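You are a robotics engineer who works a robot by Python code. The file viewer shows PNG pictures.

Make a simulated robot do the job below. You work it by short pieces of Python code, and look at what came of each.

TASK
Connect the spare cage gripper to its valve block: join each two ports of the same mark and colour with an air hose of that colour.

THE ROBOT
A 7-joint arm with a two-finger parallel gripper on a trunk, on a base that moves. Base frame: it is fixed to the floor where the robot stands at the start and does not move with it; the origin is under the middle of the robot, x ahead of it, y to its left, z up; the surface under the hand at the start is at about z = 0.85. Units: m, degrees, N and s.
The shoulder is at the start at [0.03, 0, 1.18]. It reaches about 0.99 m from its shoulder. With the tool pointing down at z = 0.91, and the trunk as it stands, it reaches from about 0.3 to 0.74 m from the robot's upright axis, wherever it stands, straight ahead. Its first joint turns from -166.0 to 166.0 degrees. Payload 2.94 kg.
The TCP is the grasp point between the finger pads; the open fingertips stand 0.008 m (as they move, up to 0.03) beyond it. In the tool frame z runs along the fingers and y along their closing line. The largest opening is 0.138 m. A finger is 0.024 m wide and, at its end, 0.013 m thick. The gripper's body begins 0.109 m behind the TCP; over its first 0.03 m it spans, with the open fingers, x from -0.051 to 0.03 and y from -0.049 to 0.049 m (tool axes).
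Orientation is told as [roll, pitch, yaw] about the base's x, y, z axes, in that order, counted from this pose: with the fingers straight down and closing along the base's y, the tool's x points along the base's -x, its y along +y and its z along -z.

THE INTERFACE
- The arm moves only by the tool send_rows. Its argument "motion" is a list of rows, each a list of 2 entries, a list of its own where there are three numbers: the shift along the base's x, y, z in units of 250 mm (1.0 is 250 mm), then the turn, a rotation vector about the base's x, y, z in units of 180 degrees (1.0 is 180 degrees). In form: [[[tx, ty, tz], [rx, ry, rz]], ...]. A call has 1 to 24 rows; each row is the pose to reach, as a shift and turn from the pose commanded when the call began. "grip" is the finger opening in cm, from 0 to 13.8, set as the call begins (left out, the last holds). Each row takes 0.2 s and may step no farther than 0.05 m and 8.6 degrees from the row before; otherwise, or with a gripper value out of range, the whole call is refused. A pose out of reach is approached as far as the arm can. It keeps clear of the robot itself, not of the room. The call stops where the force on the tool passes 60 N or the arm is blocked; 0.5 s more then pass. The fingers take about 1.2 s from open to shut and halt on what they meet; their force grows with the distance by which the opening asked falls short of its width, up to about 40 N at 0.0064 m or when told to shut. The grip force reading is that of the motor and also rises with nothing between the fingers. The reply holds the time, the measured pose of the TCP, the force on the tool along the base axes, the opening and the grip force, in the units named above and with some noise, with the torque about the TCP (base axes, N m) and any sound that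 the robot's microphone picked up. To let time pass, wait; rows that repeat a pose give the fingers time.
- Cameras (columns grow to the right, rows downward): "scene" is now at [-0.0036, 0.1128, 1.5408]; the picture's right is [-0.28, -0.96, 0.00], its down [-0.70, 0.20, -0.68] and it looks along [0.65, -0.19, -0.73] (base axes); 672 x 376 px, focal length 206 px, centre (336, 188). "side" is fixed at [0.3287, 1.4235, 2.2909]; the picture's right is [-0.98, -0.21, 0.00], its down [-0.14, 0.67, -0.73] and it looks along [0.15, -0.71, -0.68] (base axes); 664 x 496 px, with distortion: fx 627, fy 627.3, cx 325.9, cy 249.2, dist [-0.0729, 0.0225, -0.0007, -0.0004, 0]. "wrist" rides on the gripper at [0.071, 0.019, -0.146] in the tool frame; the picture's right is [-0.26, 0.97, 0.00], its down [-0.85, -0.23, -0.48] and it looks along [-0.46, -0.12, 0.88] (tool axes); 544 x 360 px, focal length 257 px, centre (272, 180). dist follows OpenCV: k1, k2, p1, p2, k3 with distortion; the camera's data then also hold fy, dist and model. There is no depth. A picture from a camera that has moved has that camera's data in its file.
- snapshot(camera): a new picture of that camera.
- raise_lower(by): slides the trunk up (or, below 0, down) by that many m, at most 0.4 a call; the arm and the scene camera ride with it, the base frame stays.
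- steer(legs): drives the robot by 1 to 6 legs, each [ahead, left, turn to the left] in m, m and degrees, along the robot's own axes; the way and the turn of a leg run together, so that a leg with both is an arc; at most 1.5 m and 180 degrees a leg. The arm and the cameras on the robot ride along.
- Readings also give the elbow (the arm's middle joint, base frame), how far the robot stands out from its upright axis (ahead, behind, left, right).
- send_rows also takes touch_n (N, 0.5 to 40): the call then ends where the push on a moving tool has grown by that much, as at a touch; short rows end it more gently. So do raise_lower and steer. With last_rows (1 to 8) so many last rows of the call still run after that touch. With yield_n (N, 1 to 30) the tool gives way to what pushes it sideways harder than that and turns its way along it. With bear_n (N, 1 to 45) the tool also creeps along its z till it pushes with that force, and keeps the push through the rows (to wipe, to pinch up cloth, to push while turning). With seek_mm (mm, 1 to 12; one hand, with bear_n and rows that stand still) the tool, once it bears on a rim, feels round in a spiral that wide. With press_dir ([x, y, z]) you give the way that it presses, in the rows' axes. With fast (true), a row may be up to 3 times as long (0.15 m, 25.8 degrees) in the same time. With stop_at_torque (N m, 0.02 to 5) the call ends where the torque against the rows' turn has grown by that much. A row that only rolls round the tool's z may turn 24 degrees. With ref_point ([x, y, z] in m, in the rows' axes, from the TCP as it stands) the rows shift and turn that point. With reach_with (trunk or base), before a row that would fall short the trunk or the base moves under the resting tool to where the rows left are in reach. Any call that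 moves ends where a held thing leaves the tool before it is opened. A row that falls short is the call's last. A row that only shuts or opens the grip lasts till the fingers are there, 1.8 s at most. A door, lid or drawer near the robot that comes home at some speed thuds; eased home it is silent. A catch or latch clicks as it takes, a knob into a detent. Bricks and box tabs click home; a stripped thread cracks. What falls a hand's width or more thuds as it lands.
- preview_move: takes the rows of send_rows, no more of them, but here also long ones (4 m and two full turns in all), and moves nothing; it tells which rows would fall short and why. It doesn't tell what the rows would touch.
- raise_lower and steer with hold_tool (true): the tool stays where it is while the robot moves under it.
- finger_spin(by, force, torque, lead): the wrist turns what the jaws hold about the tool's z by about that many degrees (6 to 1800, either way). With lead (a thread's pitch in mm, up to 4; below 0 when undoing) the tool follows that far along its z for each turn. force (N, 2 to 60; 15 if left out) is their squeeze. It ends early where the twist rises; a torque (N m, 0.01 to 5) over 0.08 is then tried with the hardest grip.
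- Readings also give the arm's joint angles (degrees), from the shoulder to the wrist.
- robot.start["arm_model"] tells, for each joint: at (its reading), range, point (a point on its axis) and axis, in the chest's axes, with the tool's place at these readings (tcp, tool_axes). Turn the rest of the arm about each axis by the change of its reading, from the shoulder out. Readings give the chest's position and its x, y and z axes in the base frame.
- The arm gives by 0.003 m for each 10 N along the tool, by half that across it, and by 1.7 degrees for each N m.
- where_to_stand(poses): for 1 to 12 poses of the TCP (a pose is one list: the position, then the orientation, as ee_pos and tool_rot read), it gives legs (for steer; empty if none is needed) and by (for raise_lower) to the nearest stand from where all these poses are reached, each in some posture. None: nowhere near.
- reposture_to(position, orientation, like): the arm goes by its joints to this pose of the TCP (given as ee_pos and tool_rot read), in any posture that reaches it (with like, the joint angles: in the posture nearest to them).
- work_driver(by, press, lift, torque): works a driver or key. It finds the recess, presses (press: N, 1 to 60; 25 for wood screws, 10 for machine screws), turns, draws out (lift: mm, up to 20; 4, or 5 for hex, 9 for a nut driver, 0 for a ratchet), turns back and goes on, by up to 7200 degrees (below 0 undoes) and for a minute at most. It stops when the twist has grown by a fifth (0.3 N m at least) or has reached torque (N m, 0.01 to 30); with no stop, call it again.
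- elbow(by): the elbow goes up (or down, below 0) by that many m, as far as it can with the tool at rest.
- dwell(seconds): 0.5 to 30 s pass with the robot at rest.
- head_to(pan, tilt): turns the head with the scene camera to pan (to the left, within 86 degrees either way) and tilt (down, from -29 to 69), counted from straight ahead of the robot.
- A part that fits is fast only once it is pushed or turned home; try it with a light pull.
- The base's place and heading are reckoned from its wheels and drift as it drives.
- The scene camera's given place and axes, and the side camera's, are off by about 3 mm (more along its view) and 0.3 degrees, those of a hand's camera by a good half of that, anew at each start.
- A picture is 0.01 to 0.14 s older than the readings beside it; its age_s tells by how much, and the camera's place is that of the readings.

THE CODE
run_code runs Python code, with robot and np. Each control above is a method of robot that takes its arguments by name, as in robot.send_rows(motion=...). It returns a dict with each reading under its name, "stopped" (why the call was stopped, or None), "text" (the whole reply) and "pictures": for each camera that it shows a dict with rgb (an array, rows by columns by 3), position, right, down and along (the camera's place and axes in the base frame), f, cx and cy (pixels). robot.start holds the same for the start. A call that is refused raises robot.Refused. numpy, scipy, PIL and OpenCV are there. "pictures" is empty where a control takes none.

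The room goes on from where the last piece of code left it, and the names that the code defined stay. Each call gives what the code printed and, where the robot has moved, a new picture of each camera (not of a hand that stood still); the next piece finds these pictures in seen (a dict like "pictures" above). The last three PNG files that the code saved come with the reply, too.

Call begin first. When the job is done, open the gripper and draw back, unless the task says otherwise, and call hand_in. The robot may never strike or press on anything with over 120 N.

Request:
begin()

```text
The code runs in /workdir/runs/start0.
time: 0.0
ee_pos: [0.2608, -0.2395, 1.2553]
tool_rot: [0.0, 0.0, 0.1]
force: [-0.1, -0.5, 0.1]
torque: [0.01, 0.04, -0.02]
opening: 0.1381
finger_force: 0.1
joint angles: [-28.6, -20.4, -57.5, 106.1, -17.1, 85.4, -25.8]
elbow: [-0.0506, -0.0797, 1.5261]
trunk travel left (down, up): [-0.4, 0.054]
robot x, y, heading: [-0.0008, -0.0014, -0.1]
stands out: [0.312, 0.283, 0.283, 0.332]
chest position: [0.0007, -0.0003, 1.1802]
chest axes: [[1.0, 0.0, 0.0], [0.0, 1.0, 0.0], [0.0, 0.0, 1.0]]
head pan, tilt: [-16.1, 47.1]
at 0 s; pictures: scene, wrist, side
```

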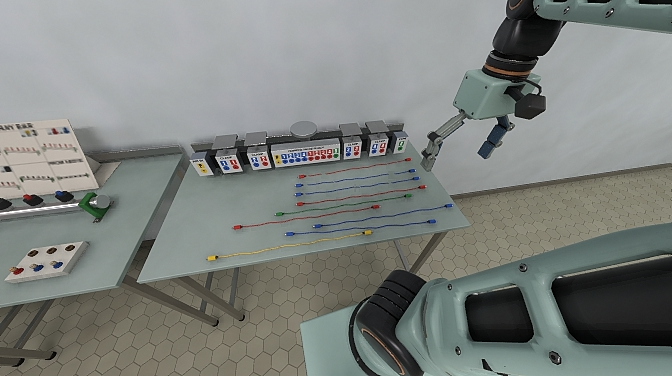

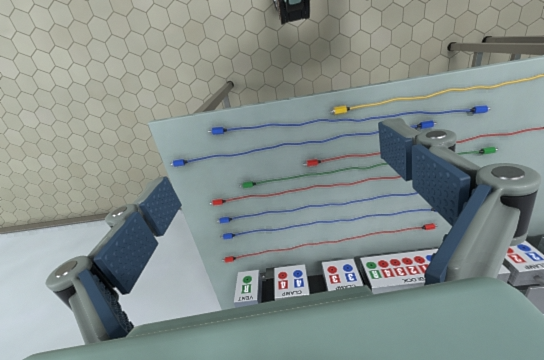

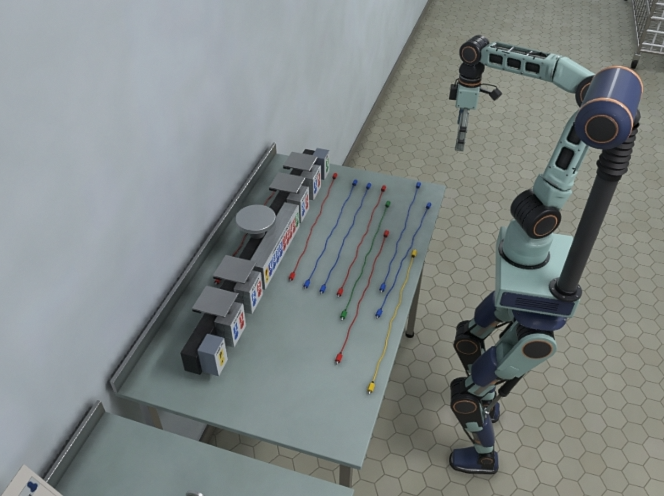

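```python
from PIL import Image
import cv2
s=robot.start
for k,v in s.items():
    if k!='pictures': print(k,v)
for k,p in s['pictures'].items():
    print(k,{a:(b if a!='rgb' else b.shape) for a,b in p.items()})
def save(im,name,scale=2,crop=None):
    a=im['rgb'] if isinstance(im,dict) else im
    if crop: a=a[crop[1]:crop[3],crop[0]:crop[2]]
    a=cv2.resize(np.ascontiguousarray(a),None,fx=scale,fy=scale,interpolation=cv2.INTER_CUBIC)
    Image.fromarray(a).save(name)
save(s['pictures']['scene'],'a.png',4,(170,100,490,280))
save(s['pictures']['side'],'b.png',3,(160,130,460,410))
save(s['pictures']['wrist'],'c.png',2.5)
```

```text
stopped None
text time: 0.0
ee_pos: [0.2608, -0.2395, 1.2553]
tool_rot: [0.0, 0.0, 0.1]
force: [-0.1, -0.5, 0.1]
torque: [0.01, 0.04, -0.02]
opening: 0.1381
finger_force: 0.1
joint angles: [-28.6, -20.4, -57.5, 106.1, -17.1, 85.4, -25.8]
elbow: [-0.0506, -0.0797, 1.5261]
trunk travel left (down, up): [-0.4, 0.054]
robot x, y, heading: [-0.0008, -0.0014, -0.1]
stands out: [0.312, 0.283, 0.283, 0.332]
chest position: [0.0007, -0.0003, 1.1802]
chest axes: [[1.0, 0.0, 0.0], [0.0, 1.0, 0.0], [0.0, 0.0, 1.0]]
head pan, tilt: [-16.1, 47.1]
time 0.0
ee_pos [0.2608, -0.2395, 1.2553]
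tool_rot [0.0, 0.0, 0.1]
force [-0.1, -0.5, 0.1]
torque [0.01, 0.04, -0.02]
opening 0.1381
finger_force 0.1
joint angles [-28.6, -20.4, -57.5, 106.1, -17.1, 85.4, -25.8]
elbow [-0.0506, -0.0797, 1.5261]
trunk travel left (down, up) [-0.4, 0.054]
robot x, y, heading [-0.0008, -0.0014, -0.1]
stands out [0.312, 0.283, 0.283, 0.332]
chest position [0.0007, -0.0003, 1.1802]
chest axes [[1.0, 0.0, 0.0], [0.0, 1.0, 0.0], [0.0, 0.0, 1.0]]
head pan, tilt [-16.1, 47.1]
arm_model {'at': [-28.63, -20.38, -57.54, 106.12, -17.14, 85.38, -25.78], 'range': [[-164.0, 164.0], [-84.0, 118.0], [-147.0, 147.0], [2.0, 147.0], [-164.0, 164.0], [-115.0, 115.0], [-172.0, 172.0]], 'point': [[0.03, 0.0, -0.14], [0.03, 0.0, 0.0], [-0.003, -0.018, 0.1012], [-0.0511, -0.0772, 0.3439], [0.0474, -0.1359, 0.3674], [0.261, -0.2391, 0.3482], [0.261, -0.2391, 0.2782]], 'axis': [[0.0, 0.0, -1.0], [-0.4791, 0.8778, 0.0], [-0.3057, -0.1669, 0.9374], [0.437, 0.8501, 0.2938], [0.8975, -0.4335, -0.0806], [0.435, 0.9004, 0.0001], [-0.0001, 0.0001, -1.0]], 'slides': [False, False, False, False, False, False, False], 'tcp': [0.261, -0.2391, 0.0762], 'tool_axes': [[-1.0, 0.0, 0.0001], [0.0, 1.0, 0.0001], [-0.0001, 0.0001, -1.0]]}
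scene {'position': array([-0.0036,  0.1128,  1.5408]), 'right': array([-0.278 , -0.9606,  0.    ]), 'down': array([-0.7038,  0.2036, -0.6806]), 'along': array([ 0.6538, -0.1892, -0.7326]), 'f': 206.1, 'cx': 336.0, 'cy': 188.0, 'age_s': 0.044, 'rgb': (376, 672, 3)}
wrist {'position': array([ 0.1898, -0.2202,  1.4011]), 'right': array([0.2618, 0.9651, 0.001 ]), 'down': array([ 0.8484, -0.2307,  0.4764]), 'along': array([ 0.46  , -0.1239, -0.8793]), 'f': 256.8, 'cx': 272.0, 'cy': 180.0, 'age_s': 0.046, 'rgb': (360, 544, 3)}
side {'position': array([0.3287, 1.4235, 2.2909]), 'right': array([-0.9779, -0.209 ,  0.    ]), 'down': array([-0.1427,  0.6677, -0.7306]), 'along': array([ 0.1527, -0.7145, -0.6828]), 'f': 627.0, 'cx': 325.9, 'cy': 249.2, 'fy': 627.3, 'dist': array([-0.0729,  0.0225, -0.0007, -0.0004,  0.    ]), 'model': 'radial', 'age_s': 0.046, 'rgb': (496, 664, 3)}
at 0 s; pictures: a.png, b.png, c.png
```

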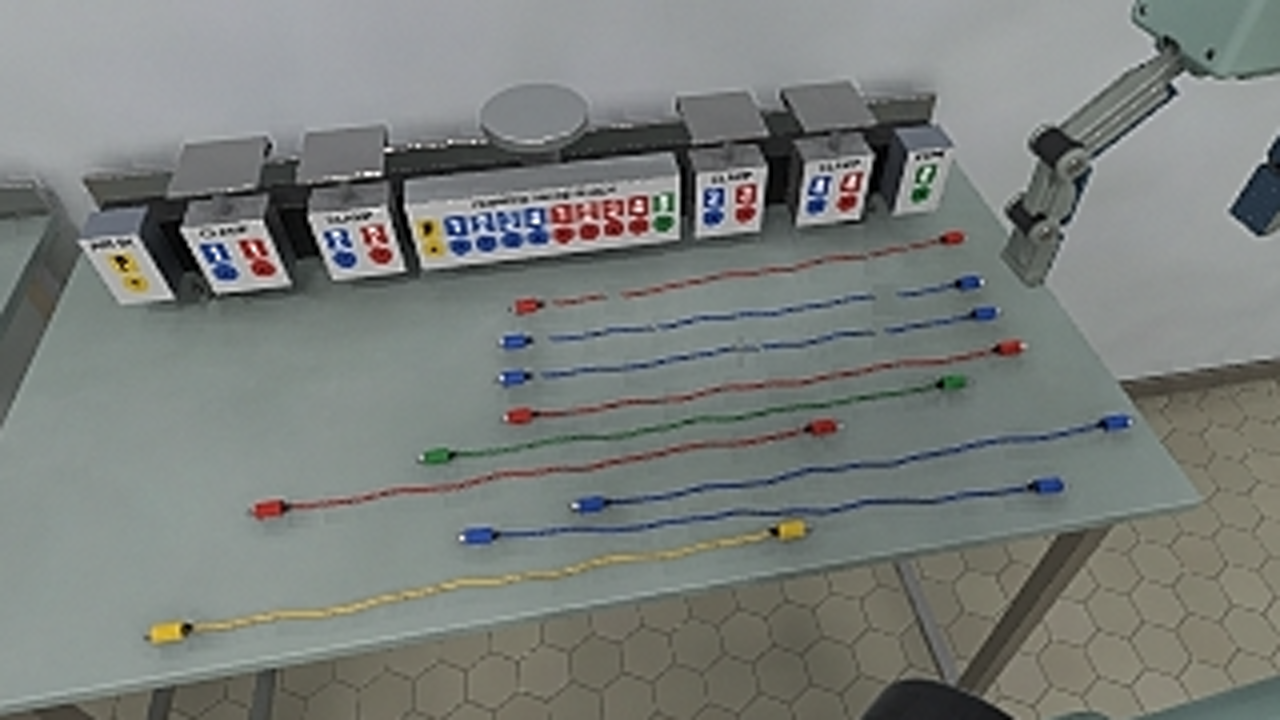

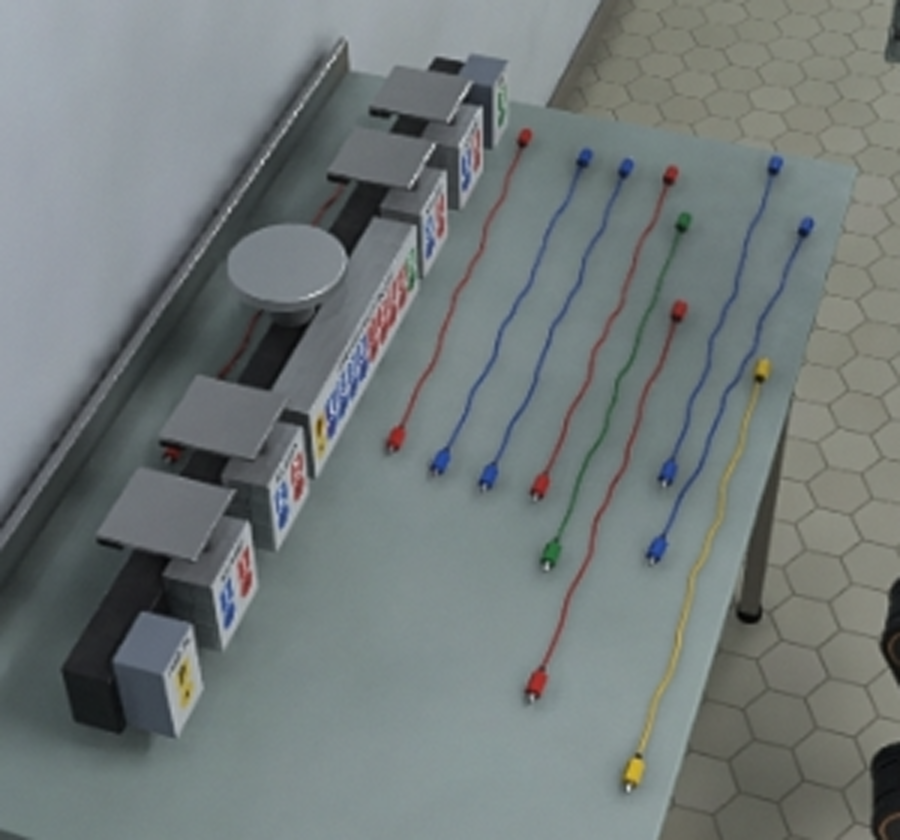

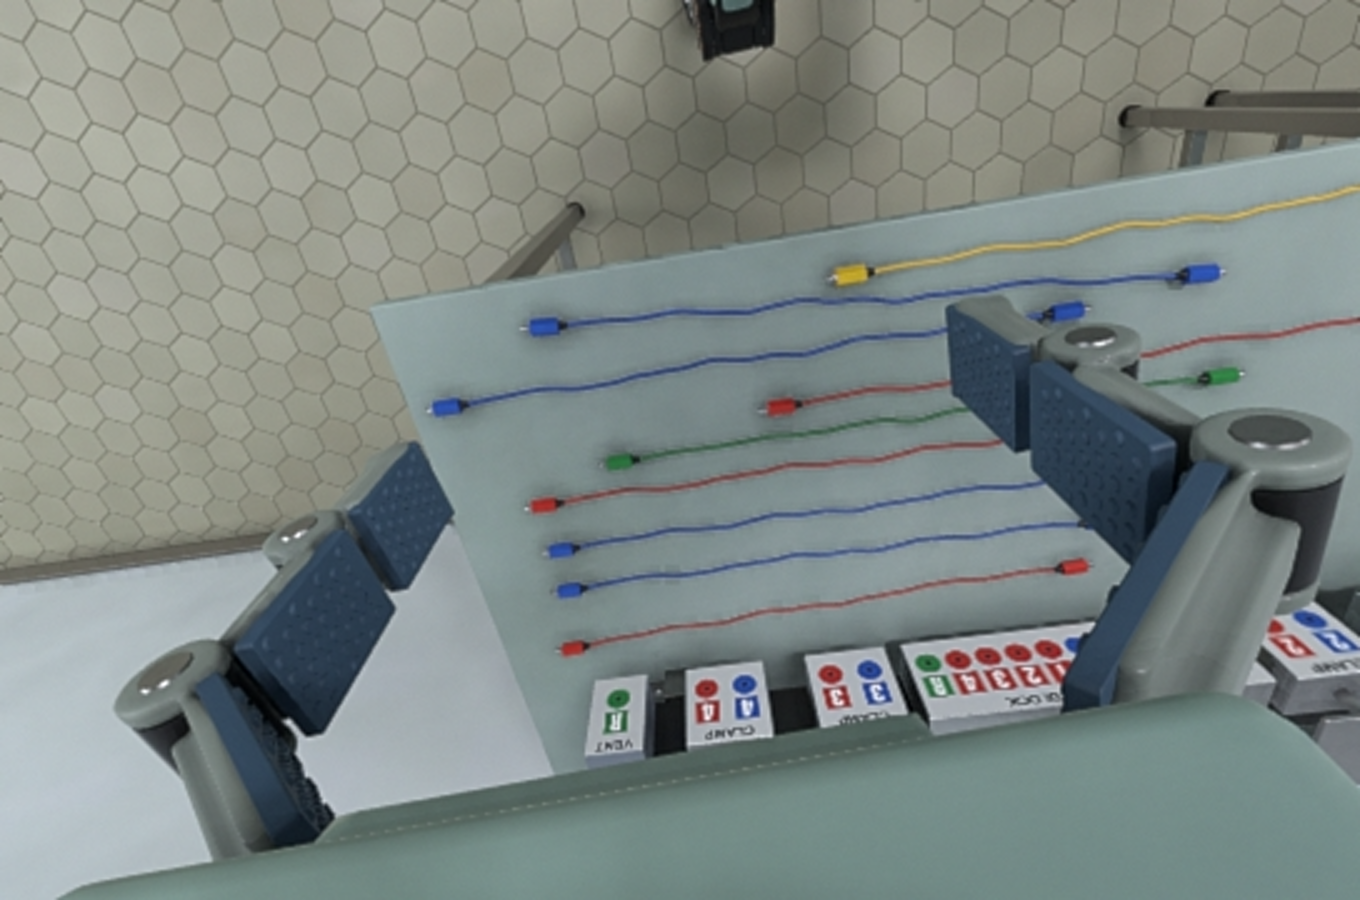

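```python
from scipy.spatial.transform import Rotation as Rot
np.set_printoptions(precision=4,suppress=True,linewidth=160)
def ray(c,u,v):
    if 'dist' in c:
        K=np.array([[c['f'],0,c['cx']],[0,c.get('fy',c['f']),c['cy']],[0,0,1]])
        x,y=cv2.undistortPoints(np.array([[[u,v]]],float),K,np.array(c['dist']))[0,0]
    else:
        x,y=(u-c['cx'])/c['f'],(v-c['cy'])/c['f']
    d=x*np.array(c['right'])+y*np.array(c['down'])+np.array(c['along'])
    return np.array(c['position']),d/np.linalg.norm(d)
def onplane(c,u,v,p0,n):
    o,d=ray(c,u,v); return o+d*((np.array(p0)-o)@n)/(d@n)
def onz(c,u,v,z): return onplane(c,u,v,[0,0,z],np.array([0,0,1.]))
def proj(c,P):
    P=np.array(P,float)-c['position']
    x,y,z=P@c['right'],P@c['down'],P@c['along']
    x=x/z;y=y/z
    if 'dist' in c:
        k1,k2,p1,p2,k3=c['dist'];r2=x*x+y*y;f=1+k1*r2+k2*r2*r2+k3*r2**3
        x,y=x*f+2*p1*x*y+p2*(r2+2*x*x),y*f+p1*(r2+2*y*y)+2*p2*x*y
    return np.stack([c['cx']+c['f']*x,c['cy']+c.get('fy',c['f'])*y],-1)
def tri(obs):
    A=np.zeros((3,3));b=np.zeros(3);rs=[]
    for c,u,v in obs:
        o,d=ray(c,u,v);M=np.eye(3)-np.outer(d,d);A+=M;b+=M@o;rs.append((o,M))
    P=np.linalg.solve(A,b)
    return P,[round(float(np.linalg.norm(M@(P-o))),4) for o,M in rs]
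P0=s['pictures'];sc,sd,wr=P0['scene'],P0['side'],P0['wrist']
def A(u,v):return (sc,170+(u+.5)/4-.5,100+(v+.5)/4-.5)
def B(u,v):return (sd,160+(u+.5)/3-.5,130+(v+.5)/3-.5)
def C(u,v):return (wr,(u+.5)/2.5-.5,(v+.5)/2.5-.5)
print('redA R',tri([A(953,238),B(525,138),C(572,649)]))
print('redA L',tri([A(526,306),B(396,437),C(1072,567)]))
print('yel R',tri([A(791,530),B(762,370),C(850,275)]))
print('yel L',tri([A(167,632),B(634,771)]))
print('blue R',tri([A(1116,423),B(775,165),C(447,407)]))
print('corner',tri([A(1200,500),B(856,170),C(372,308)]))
print('vent port',tri([A(923,194),C(617,698)]))
print('R port',tri([A(664,223),C(928,663)]))
print('red2 port',tri([A(380,255),C(1276,626)]))
print('P port',tri([A(136,283),B(186,700)]))
print('P port',tri([A(433,248),B(320,449)]))
print('disc',tri([A(535,112),B(287,262)]))
print('plate1',tri([A(220,163),B(168,512)]))
print('plate4',tri([A(826,104),B(420,90)]))
print('rail corner',tri([A(934,95),B(345,38)]))
print('hidden red L',onz(*B(172,453),0.858))
print('hidden red',onz(*B(330,203),0.852),onz(*B(240,348),0.852))
for u,v in [(0,712),(1200,500),(955,170)]: print(onz(*A(u,v),0.85))
```

```text
redA R (array([ 0.7025, -0.4882,  0.8525]), [0.0043, 0.0033, 0.0041])
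redA L (array([0.727 , 0.072 , 0.8572]), [0.003, 0.0052, 0.0047])
yel R (array([ 0.3548, -0.1158,  0.8577]), [0.0015, 0.0052, 0.005])
yel L (array([0.4121, 0.4375, 0.8607]), [0.0028, 0.0028])
blue R (array([ 0.3801, -0.4964,  0.854 ]), [0.0031, 0.0052, 0.0059])
corner (array([ 0.2785, -0.5223,  0.8452]), [0.0032, 0.0047, 0.0067])
vent port (array([ 0.7242, -0.4359,  0.9156]), [0.0025, 0.0025])
R port (array([ 0.7545, -0.1052,  0.9195]), [0.002, 0.002])
red2 port (array([0.7765, 0.2242, 0.9315]), [0.0002, 0.0002])
P port (array([0.8144, 0.4886, 0.9231]), [0.0004, 0.0004])
P port (array([0.7818, 0.1652, 0.9257]), [0.0014, 0.0014])
disc (array([0.851 , 0.0201, 1.0392]), [0.0025, 0.0025])
plate1 (array([0.8608, 0.3649, 1.0276]), [0.0013, 0.0013])
plate4 (array([ 0.7936, -0.3184,  1.0283]), [0.0042, 0.0042])
rail corner (array([ 0.9664, -0.5889,  0.9021]), [0.0039, 0.0039])
hidden red L [0.9575 0.14   0.858 ]
hidden red [ 0.912  -0.3128  0.852 ] [ 0.9396 -0.0383  0.852 ]
[0.3807 0.566  0.85  ]
[ 0.2784 -0.5151  0.85  ]
[ 0.8438 -0.567   0.85  ]
at 0 s; pictures: none, as the robot has not moved
```

```python
R0=np.diag([-1.,1,-1])
def RPY(r,p,y): return Rot.from_euler('xyz',[r,p,y],degrees=True).as_matrix()@R0
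def toRPY(R): return Rot.from_matrix(R@R0).as_euler('xyz',degrees=True)
last=dict(s)
LOG=[]
def upd(r):
    global last
    last=r; LOG.append({k:v for k,v in r.items() if k!='pictures'}); return r
def pose(): return np.array(last['ee_pos'],float),RPY(*last['tool_rot'])
def brief(r=None,tag=''):
    r=r or last
    print(tag,'t',r['time'],'p',r['ee_pos'],'rot',r['tool_rot'],'F',r['force'],'op',r['opening'],'ff',r['finger_force'],'q',r['joint angles'],'STOP:'+str(r['stopped']) if r['stopped'] else '',[l for l in r['text'].split('\n') if 'sound' in l or 'heard' in l or 'short' in l])
def mkrows(p,R,step=0.04,rstep=7.0,base=None,smooth=True):
    p0,Rc=base or pose()
    dp=np.array(p,float)-p0; rv=Rot.from_matrix(R@Rc.T).as_rotvec(degrees=True)
    n=max(1,int(np.ceil(max(np.linalg.norm(dp)/step,np.linalg.norm(rv)/rstep))))
    return [[list(dp*(i/n)/0.25),list(rv*(i/n)/180)] for i in range(1,n+1)]
def goto(p,R=None,step=0.04,rstep=7.0,quiet=False,**kw):
    if R is None: R=pose()[1]
    for it in range(8):
        rows=mkrows(p,R,step,rstep)
        r=upd(robot.send_rows(motion=rows[:24],**kw))
        if r['stopped'] or len(rows)<=24: break
    if not quiet or r['stopped']: brief(r)
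    return r
def preview(p,R):
    p0,Rc=pose()
    dp=np.array(p,float)-p0; rv=Rot.from_matrix(R@Rc.T).as_rotvec(degrees=True)
    r=robot.preview_move(motion=[[list(dp/0.25),list(rv/180)]])
    return r
print(preview([0.58,0.0,1.05],RPY(0,-30,-5.6)))
```

```text
{'stopped': None, 'text': 'every row is in reach', 'every row is in reach': '', 'pictures': {}}
at 0 s; pictures: scene, wrist, side
```

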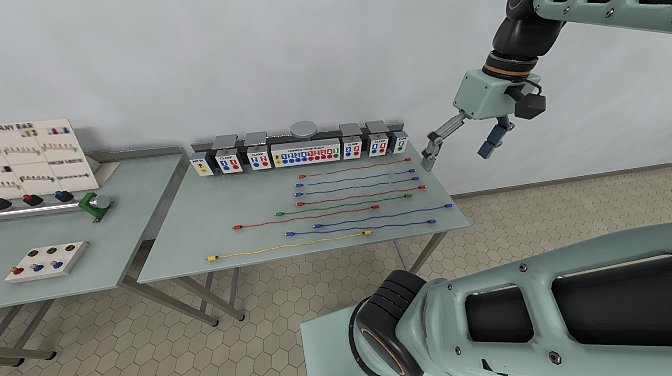

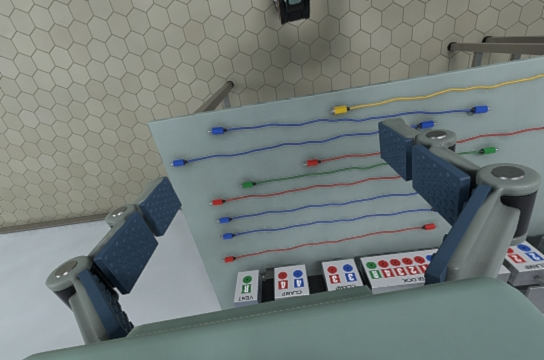

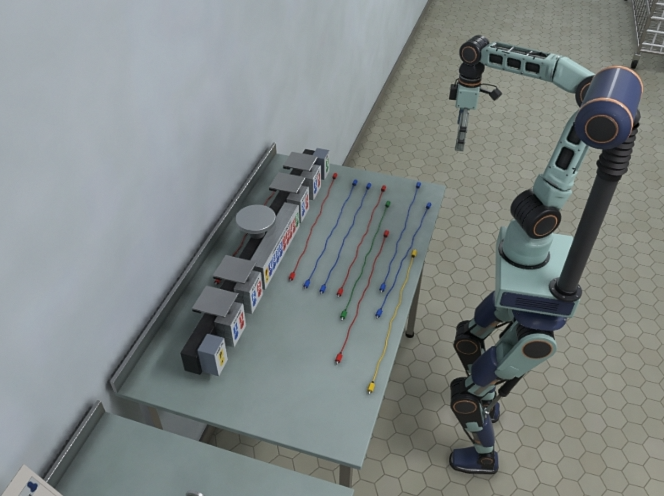

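```python
r=goto([0.60,0.03,1.03],RPY(0,-30,-5.6))
print(r['text']); print(r['pictures'].keys())
def snap(cam='wrist'):
    r=robot.snapshot(camera=cam)
    return r['pictures'][cam]
def up(im,name,scale=2,crop=None):
    a=im['rgb'] if isinstance(im,dict) else im
    if crop: a=a[max(0,crop[1]):crop[3],max(0,crop[0]):crop[2]]
    a=cv2.resize(np.ascontiguousarray(a),None,fx=scale,fy=scale,interpolation=cv2.INTER_CUBIC)
    Image.fromarray(a[::-1,::-1]).save(name)
V={}
V['a']=snap()
up(V['a'],'a.png',2.5)
```

```text
t 3.1 p [0.5982, 0.0292, 1.0288] rot [0.2, -29.8, -6.1] F [-0.1, 0.1, 0.5] op 0.1381 ff 0.1 q [-34.9, 27.1, -35.2, 113.7, 33.5, 16.5, -17.3]  []
time: 3.1
ee_pos: [0.5982, 0.0292, 1.0288]
tool_rot: [0.2, -29.8, -6.1]
force: [-0.1, 0.1, 0.5]
torque: [-0.01, -0.02, -0.01]
opening: 0.1381
finger_force: 0.1
joint angles: [-34.9, 27.1, -35.2, 113.7, 33.5, 16.5, -17.3]
elbow: [0.1931, 0.0916, 1.4865]
joints allow a turn about the tool's z of: [220.0, -240.0]
trunk travel left (down, up): [-0.4, 0.054]
robot x, y, heading: [-0.0008, -0.0014, -0.1]
stands out: [0.622, 0.283, 0.283, 0.283]
chest position: [0.0004, -0.0005, 1.1802]
chest axes: [[1.0, 0.0, 0.0004], [0.0, 1.0, 0.0002], [-0.0004, -0.0002, 1.0]]
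head pan, tilt: [-16.1, 47.1]
dict_keys([])
at 3 s; pictures: scene, wrist, side, a.png
```

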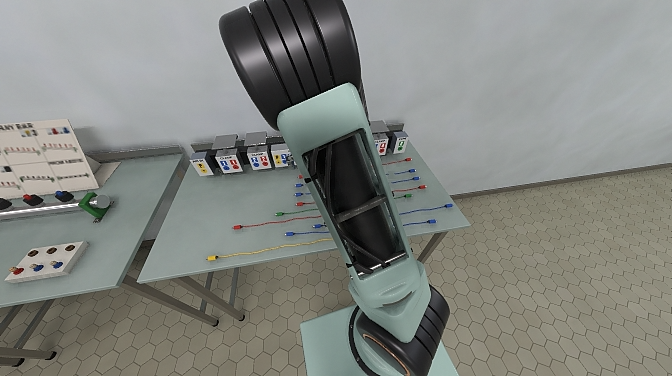

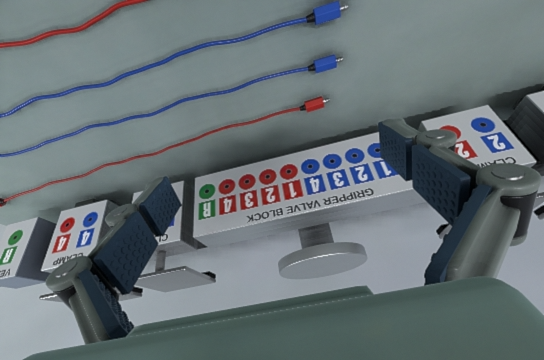

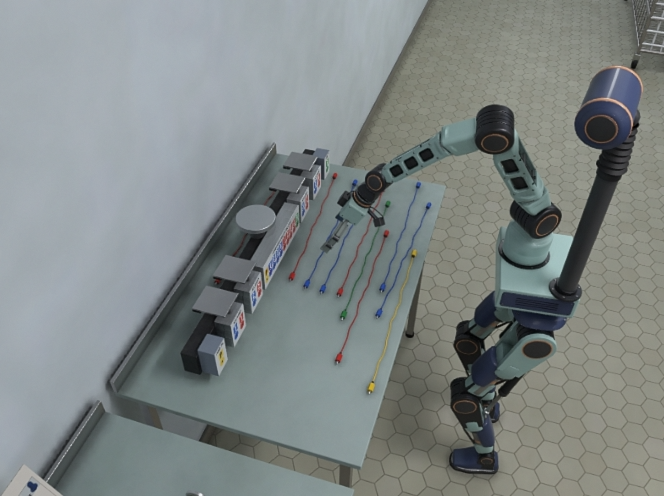

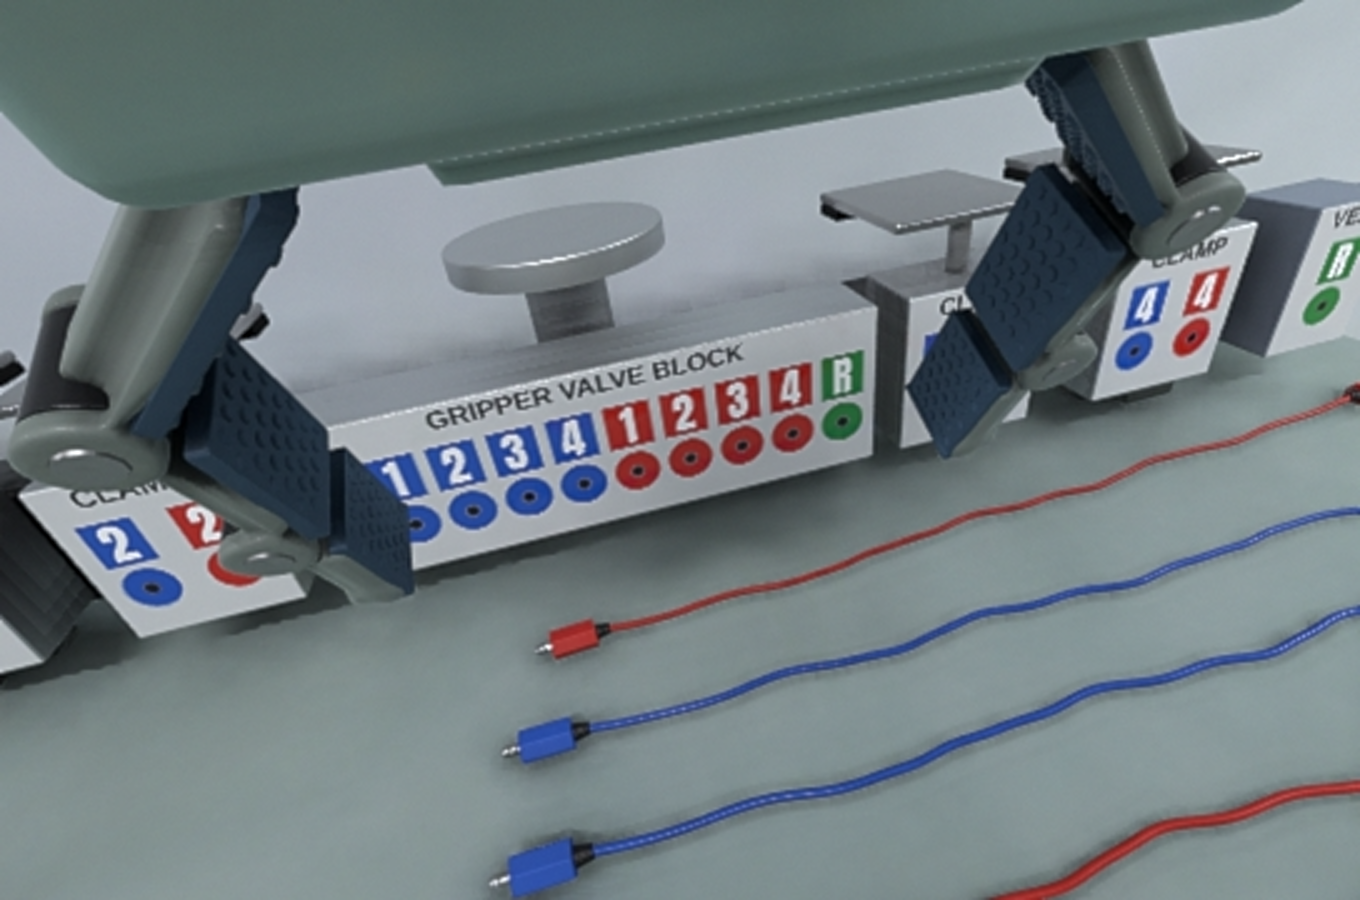

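```python
YAW=-5.6
nn=np.array([np.cos(np.radians(YAW)),np.sin(np.radians(YAW)),0]); tt=np.array([-nn[1],nn[0],0]); zz=np.array([0,0,1.])
O=np.array([0.767,0.02,0.0])
def W(a,b,z): return O+a*nn+b*tt+z*zz
for b in [-0.46,-0.3,0.3,0.47]:
    print(b,preview(W(-0.08,b,0.96),RPY(0,-35,YAW))['text'])
```

```text
-0.46 every row is in reach
-0.3 every row is in reach
0.3 every row is in reach
0.47 would fall short: row 1 (row 1: the arm is stretched; short by 0.046 m and 0.0 degrees; no clear posture reaches the last pose from here; it does with the base 0.071 m ahead and 0.071 to the left; it does with the tool turned by [15.0, -23.0, 12.0] degrees about the base axes; with reach_with the robot looks for a place from which the rows are in reach)
at 3 s; pictures: scene, wrist, side
```

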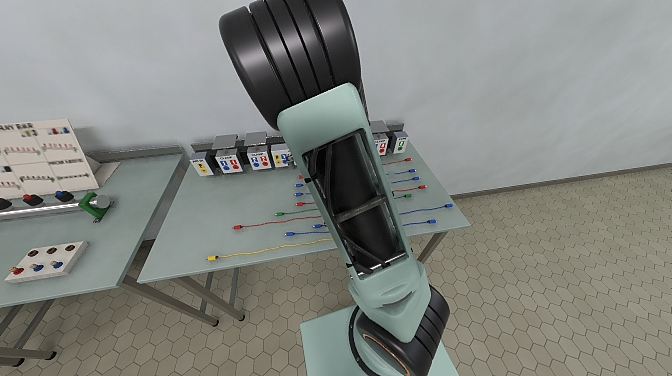

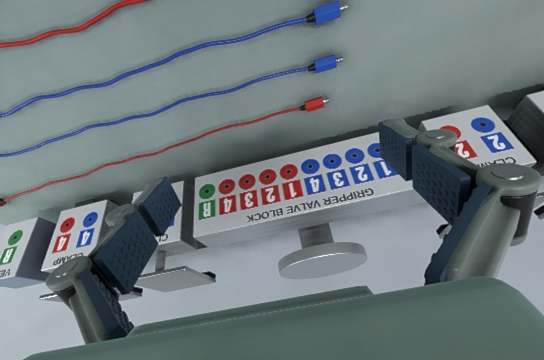

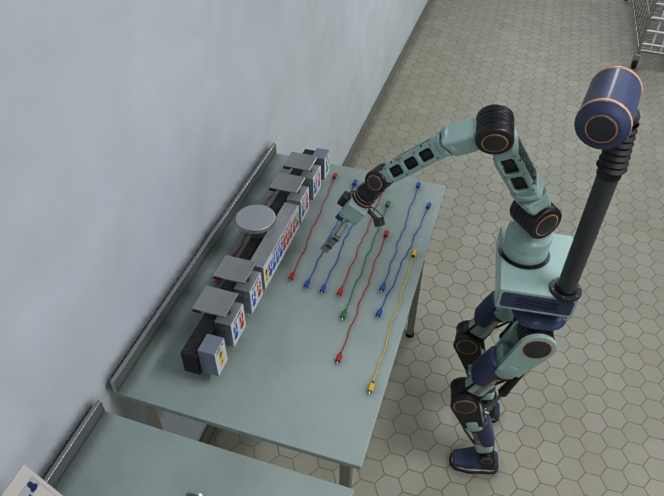

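```python
def settle(p,R,n=2,**kw):
    r=goto(p,R,quiet=True,**kw)
    for i in range(n):
        if r['stopped']: break
        p1,R1=pose()
        if np.linalg.norm(p1-p)<0.0006 and np.linalg.norm(Rot.from_matrix(R@R1.T).as_rotvec(degrees=True))<0.25: break
        r=goto(p,R,quiet=True)
    return r
SW=[]
for b in [0.0,-0.1,-0.2,-0.31,-0.43]:
    goto(W(-0.08,b,0.96),RPY(0,-35,YAW))
    c=snap(); c['pose']=pose(); SW.append(c)
up(SW[0],'a.png',2.5);up(SW[2],'b.png',2.5);up(SW[4],'c.png',2.5)
```

```text
t 4.2 p [0.69, 0.0303, 0.9611] rot [-0.2, -34.8, -5.0] F [-0.1, 0.3, -0.6] op 0.1381 ff 0.0 q [-18.9, 41.6, -18.5, 100.5, 39.7, 6.6, -24.5]  []
 t 5.3 p [0.6758, -0.0726, 0.961] rot [-0.1, -35.3, -5.4] F [0.4, 0.4, -0.3] op 0.1381 ff 0.1 q [5.2, 38.8, -1.9, 103.6, 34.3, 2.7, -34.6]  []
 t 6.6 p [0.6685, -0.1713, 0.9597] rot [0.0, -34.9, -5.9] F [-0.7, -0.2, 0.2] op 0.1381 ff 0.1 q [23.3, 40.7, 7.2, 100.2, 28.9, 6.0, -41.2]  []
 t 7.8 p [0.6587, -0.2812, 0.9597] rot [0.1, -35.4, -5.9] F [-0.6, -0.4, 0.1] op 0.1381 ff 0.1 q [38.7, 45.2, 13.2, 92.3, 26.7, 12.5, -50.9]  []
 t 8.9 p [0.6438, -0.4015, 0.9602] rot [0.3, -34.8, -5.3] F [0.5, 0.0, 0.5] op 0.1381 ff 0.1 q [47.1, 52.6, 11.4, 76.1, 26.6, 26.1, -58.5]  []
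at 9 s; pictures: scene, wrist, side, a.png, b.png, c.png
```

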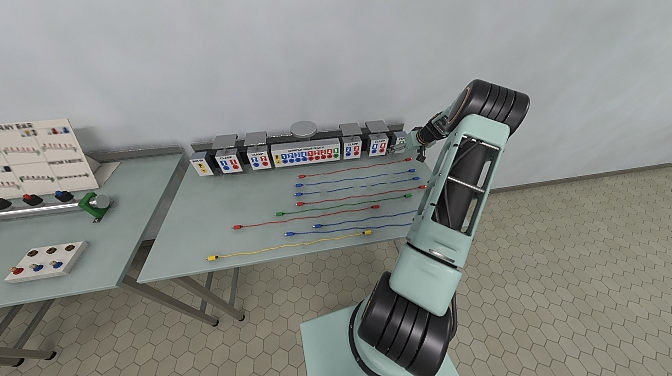

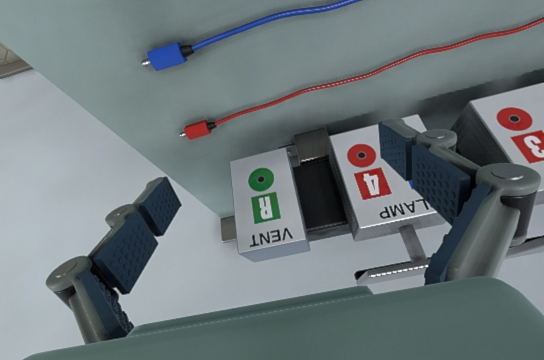

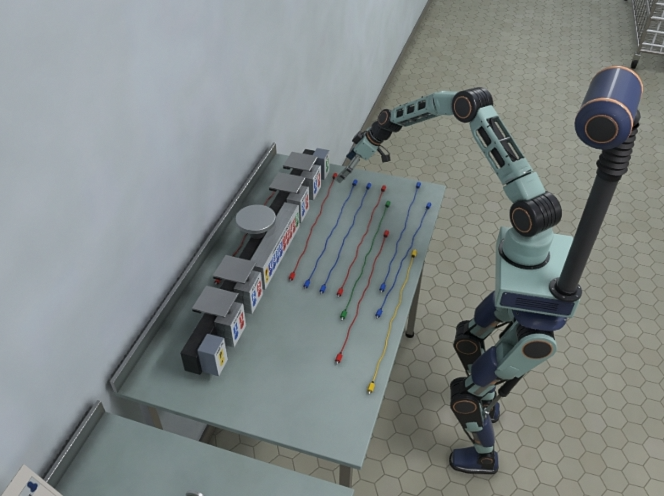

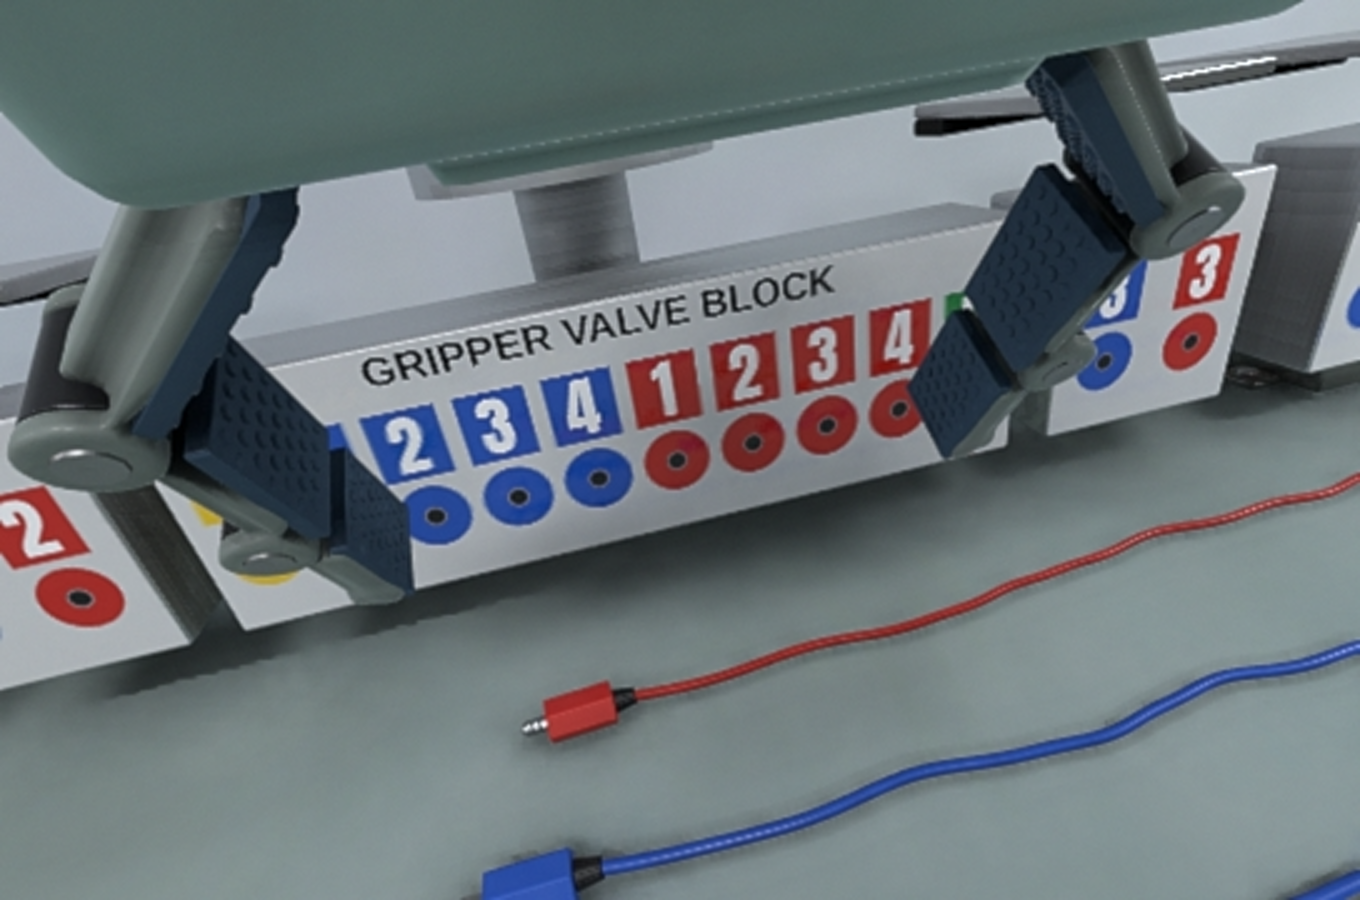

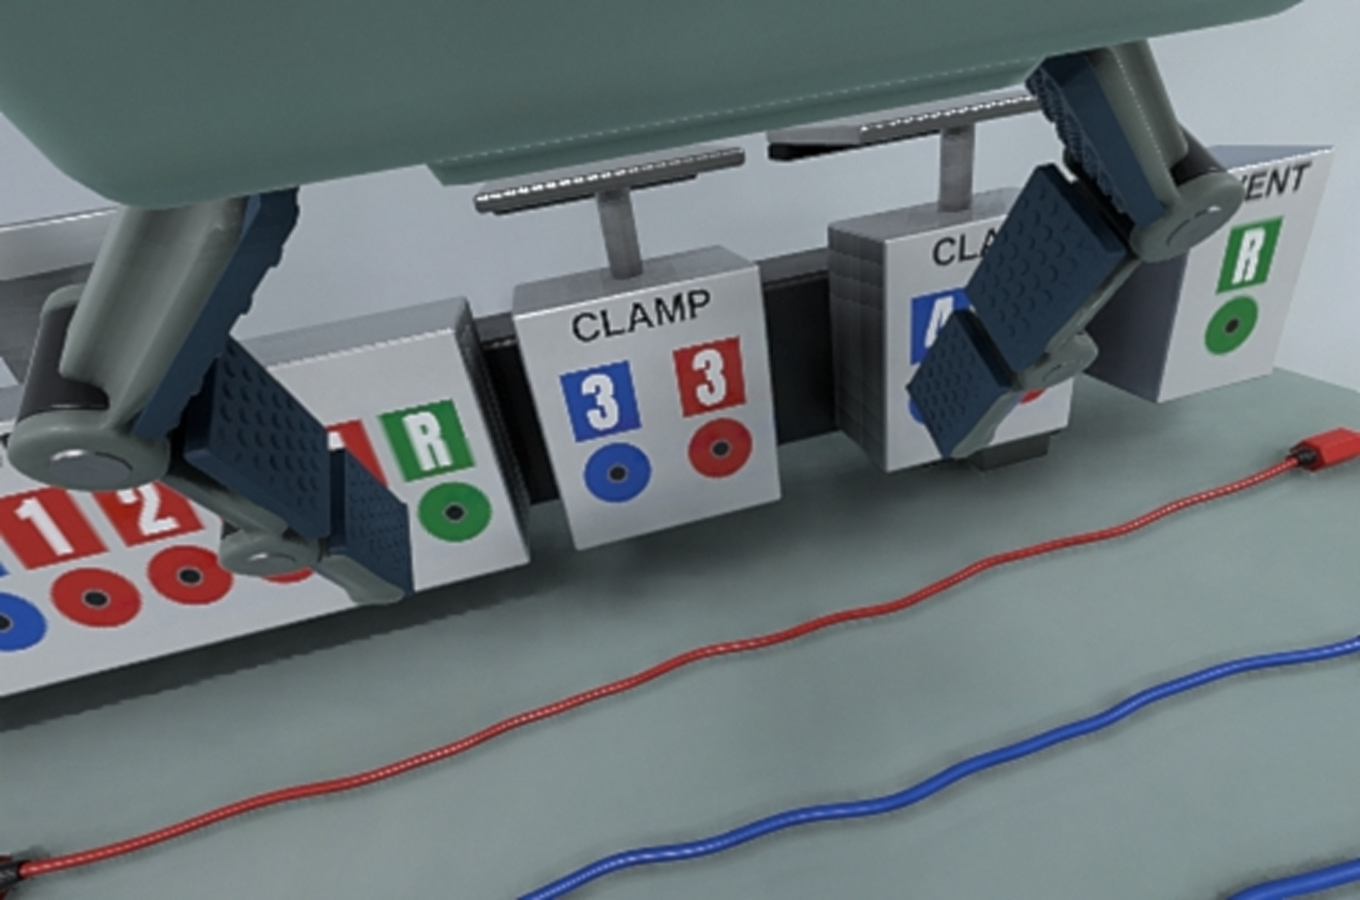

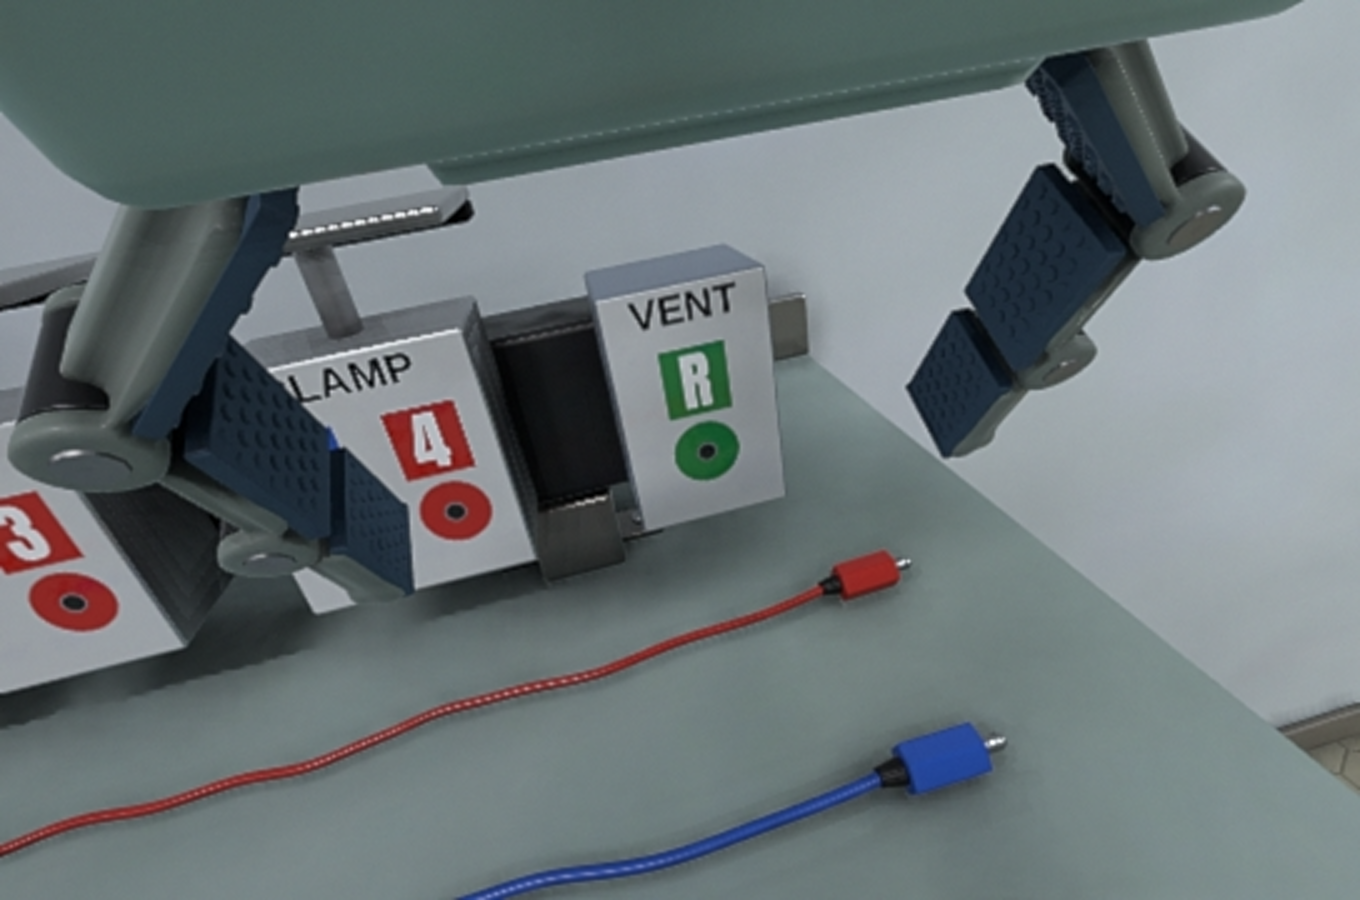

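```python
for i in range(4):
    r=upd(robot.dwell(seconds=0.5)); brief(r); c=snap(); print(c['position'],c['along'],c['age_s'])
r=robot.snapshot(camera='wrist'); print(r['text'])
```

```text
t 9.4 p [0.6438, -0.4011, 0.96] rot [0.2, -34.9, -5.4] F [0.1, -0.2, 0.7] op 0.1381 ff 0.1 q [47.0, 52.4, 11.4, 76.4, 26.6, 25.7, -58.4]  []
[ 0.5047 -0.3674  1.0394] [ 0.8635 -0.2049 -0.461 ] 0.055
 t 9.9 p [0.6439, -0.401, 0.9601] rot [0.2, -34.9, -5.4] F [-0.2, 0.5, 0.0] op 0.1381 ff 0.1 q [47.0, 52.4, 11.4, 76.4, 26.6, 25.6, -58.4]  []
[ 0.5047 -0.3673  1.0395] [ 0.8635 -0.2052 -0.4608] 0.03
 t 10.4 p [0.6439, -0.401, 0.9601] rot [0.2, -34.9, -5.4] F [-0.5, 0.5, -0.4] op 0.1381 ff 0.1 q [47.0, 52.4, 11.4, 76.4, 26.6, 25.6, -58.4]  []
[ 0.5047 -0.3674  1.0395] [ 0.8635 -0.2052 -0.4608] 0.039
 t 10.9 p [0.6439, -0.401, 0.9601] rot [0.2, -34.9, -5.4] F [0.2, -0.1, -0.1] op 0.1381 ff 0.0 q [47.0, 52.4, 11.4, 76.4, 26.6, 25.6, -58.4]  []
[ 0.5047 -0.3674  1.0395] [ 0.8635 -0.2052 -0.4608] 0.047
taken
at 11 s; pictures: scene, wrist, side
```

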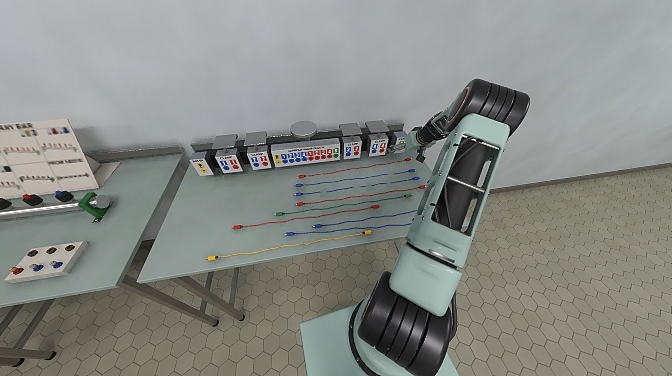

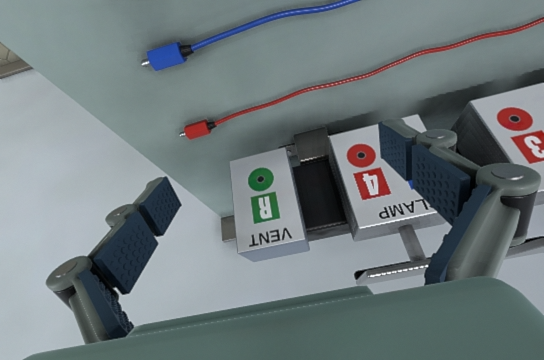

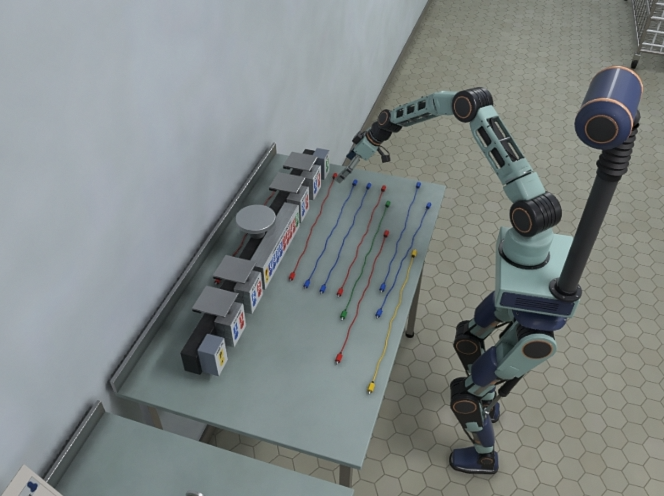

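```python
def rest(t=0.5):
    return upd(robot.dwell(seconds=t))
def look(cam='wrist'):
    rest(); c=snap(cam); c['pose']=pose(); return c
SW=[look()]
views=[(-0.10,-0.33,1.00,0,-20,YAW-25),(-0.08,-0.30,0.96,0,-40,YAW),(-0.08,-0.18,0.96,0,-40,YAW),(-0.09,-0.08,0.96,0,-45,YAW-25),(-0.08,-0.04,0.97,0,-20,YAW),(-0.10,0.0,1.0,15,-15,YAW+25),(-0.07,0.06,0.96,0,-42,YAW),(-0.09,0.1,0.97,-15,-30,YAW-10),(-0.09,0.16,0.96,0,-45,YAW+25),(-0.08,0.24,0.96,0,-42,YAW),(-0.09,0.36,0.96,0,-45,YAW+10),(-0.11,0.40,0.98,0,-45,YAW+25)]
for a,b,z,r_,p_,y_ in views:
    t=preview(W(a,b,z),RPY(r_,p_,y_))['text']
    if 'every' not in t: print(b,t); continue
    r=goto(W(a,b,z),RPY(r_,p_,y_))
    if r['stopped']: break
    SW.append(look())
ims=[c['rgb'][::-1,::-1] for c in SW]
while len(ims)%3: ims.append(ims[0]*0)
Image.fromarray(np.vstack([np.hstack(ims[i:i+3]) for i in range(0,len(ims),3)])).save('a.png')
```

```text
t 12.9 p [0.635, -0.298, 1.0012] rot [-0.2, -19.8, -30.9] F [0.4, 0.0, 1.1] op 0.1381 ff 0.0 q [12.7, 44.8, -20.1, 79.6, 19.1, 38.8, -6.8]  []
 t 15.0 p [0.6587, -0.2706, 0.9615] rot [-0.2, -40.3, -5.5] F [0.9, -0.3, 0.5] op 0.1381 ff 0.1 q [47.0, 46.1, 24.4, 97.2, 22.9, 3.5, -52.3]  []
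 t 16.6 p [0.6684, -0.1525, 0.9593] rot [-0.1, -40.2, -5.6] F [-0.5, -0.3, -0.3] op 0.1381 ff 0.0 q [31.0, 41.2, 18.9, 105.7, 28.5, -5.4, -44.6]  []
 t 18.4 p [0.6704, -0.0496, 0.9606] rot [-0.2, -44.7, -30.5] F [-0.2, -0.3, -0.5] op 0.1381 ff 0.0 q [-5.5, 41.0, 0.3, 106.4, 77.0, -25.6, -48.3]  []
 t 20.3 p [0.6853, -0.0127, 0.9705] rot [-0.1, -20.0, -5.6] F [-0.6, 0.1, 0.0] op 0.1381 ff 0.1 q [24.2, 48.6, 36.6, 86.6, 132.6, -38.9, -142.4]  []
 t 22.2 p [0.6663, 0.0311, 0.9996] rot [14.5, -14.9, 19.8] F [0.0, 1.1, -0.4] op 0.1381 ff 0.1 q [42.6, 76.1, 82.8, 75.4, 117.3, -69.6, -172.6]  []
 t 24.5 p [0.7043, 0.0861, 0.9593] rot [0.7, -42.2, -6.1] F [0.9, -0.1, 0.8] op 0.1381 ff 0.1 q [30.7, 64.0, 61.8, 101.3, 62.7, -50.2, -86.0]  []
 t 26.2 p [0.6853, 0.1268, 0.9695] rot [-15.2, -29.8, -15.8] F [0.5, -1.1, 0.5] op 0.1381 ff 0.1 q [9.5, 66.9, 60.1, 77.1, 87.8, -77.8, -94.7]  []
 t 28.5 p [0.694, 0.1869, 0.9614] rot [-0.2, -44.8, 19.6] F [-0.2, -0.5, 0.2] op 0.1381 ff 0.1 q [29.2, 66.3, 63.8, 102.0, 58.9, -37.4, -101.8]  []
 t 30.3 p [0.7106, 0.2677, 0.9601] rot [0.1, -42.0, -5.5] F [-0.2, -0.2, 0.4] op 0.1381 ff 0.0 q [6.5, 70.8, 63.5, 83.5, 67.7, -62.3, -86.4]  []
 t 31.9 p [0.7129, 0.3883, 0.9602] rot [-0.4, -44.9, 4.3] F [-0.2, -0.4, -0.3] op 0.1381 ff 0.0 q [-6.6, 75.6, 63.4, 70.8, 65.2, -59.8, -92.9]  []
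 t 33.3 p [0.6977, 0.4267, 0.9798] rot [-0.5, -44.9, 20.3] F [0.5, 0.0, -0.7] op 0.1381 ff 0.0 q [-3.6, 74.1, 66.3, 74.6, 66.9, -51.0, -105.8]  []
at 34 s; pictures: scene, wrist, side, a.png
```

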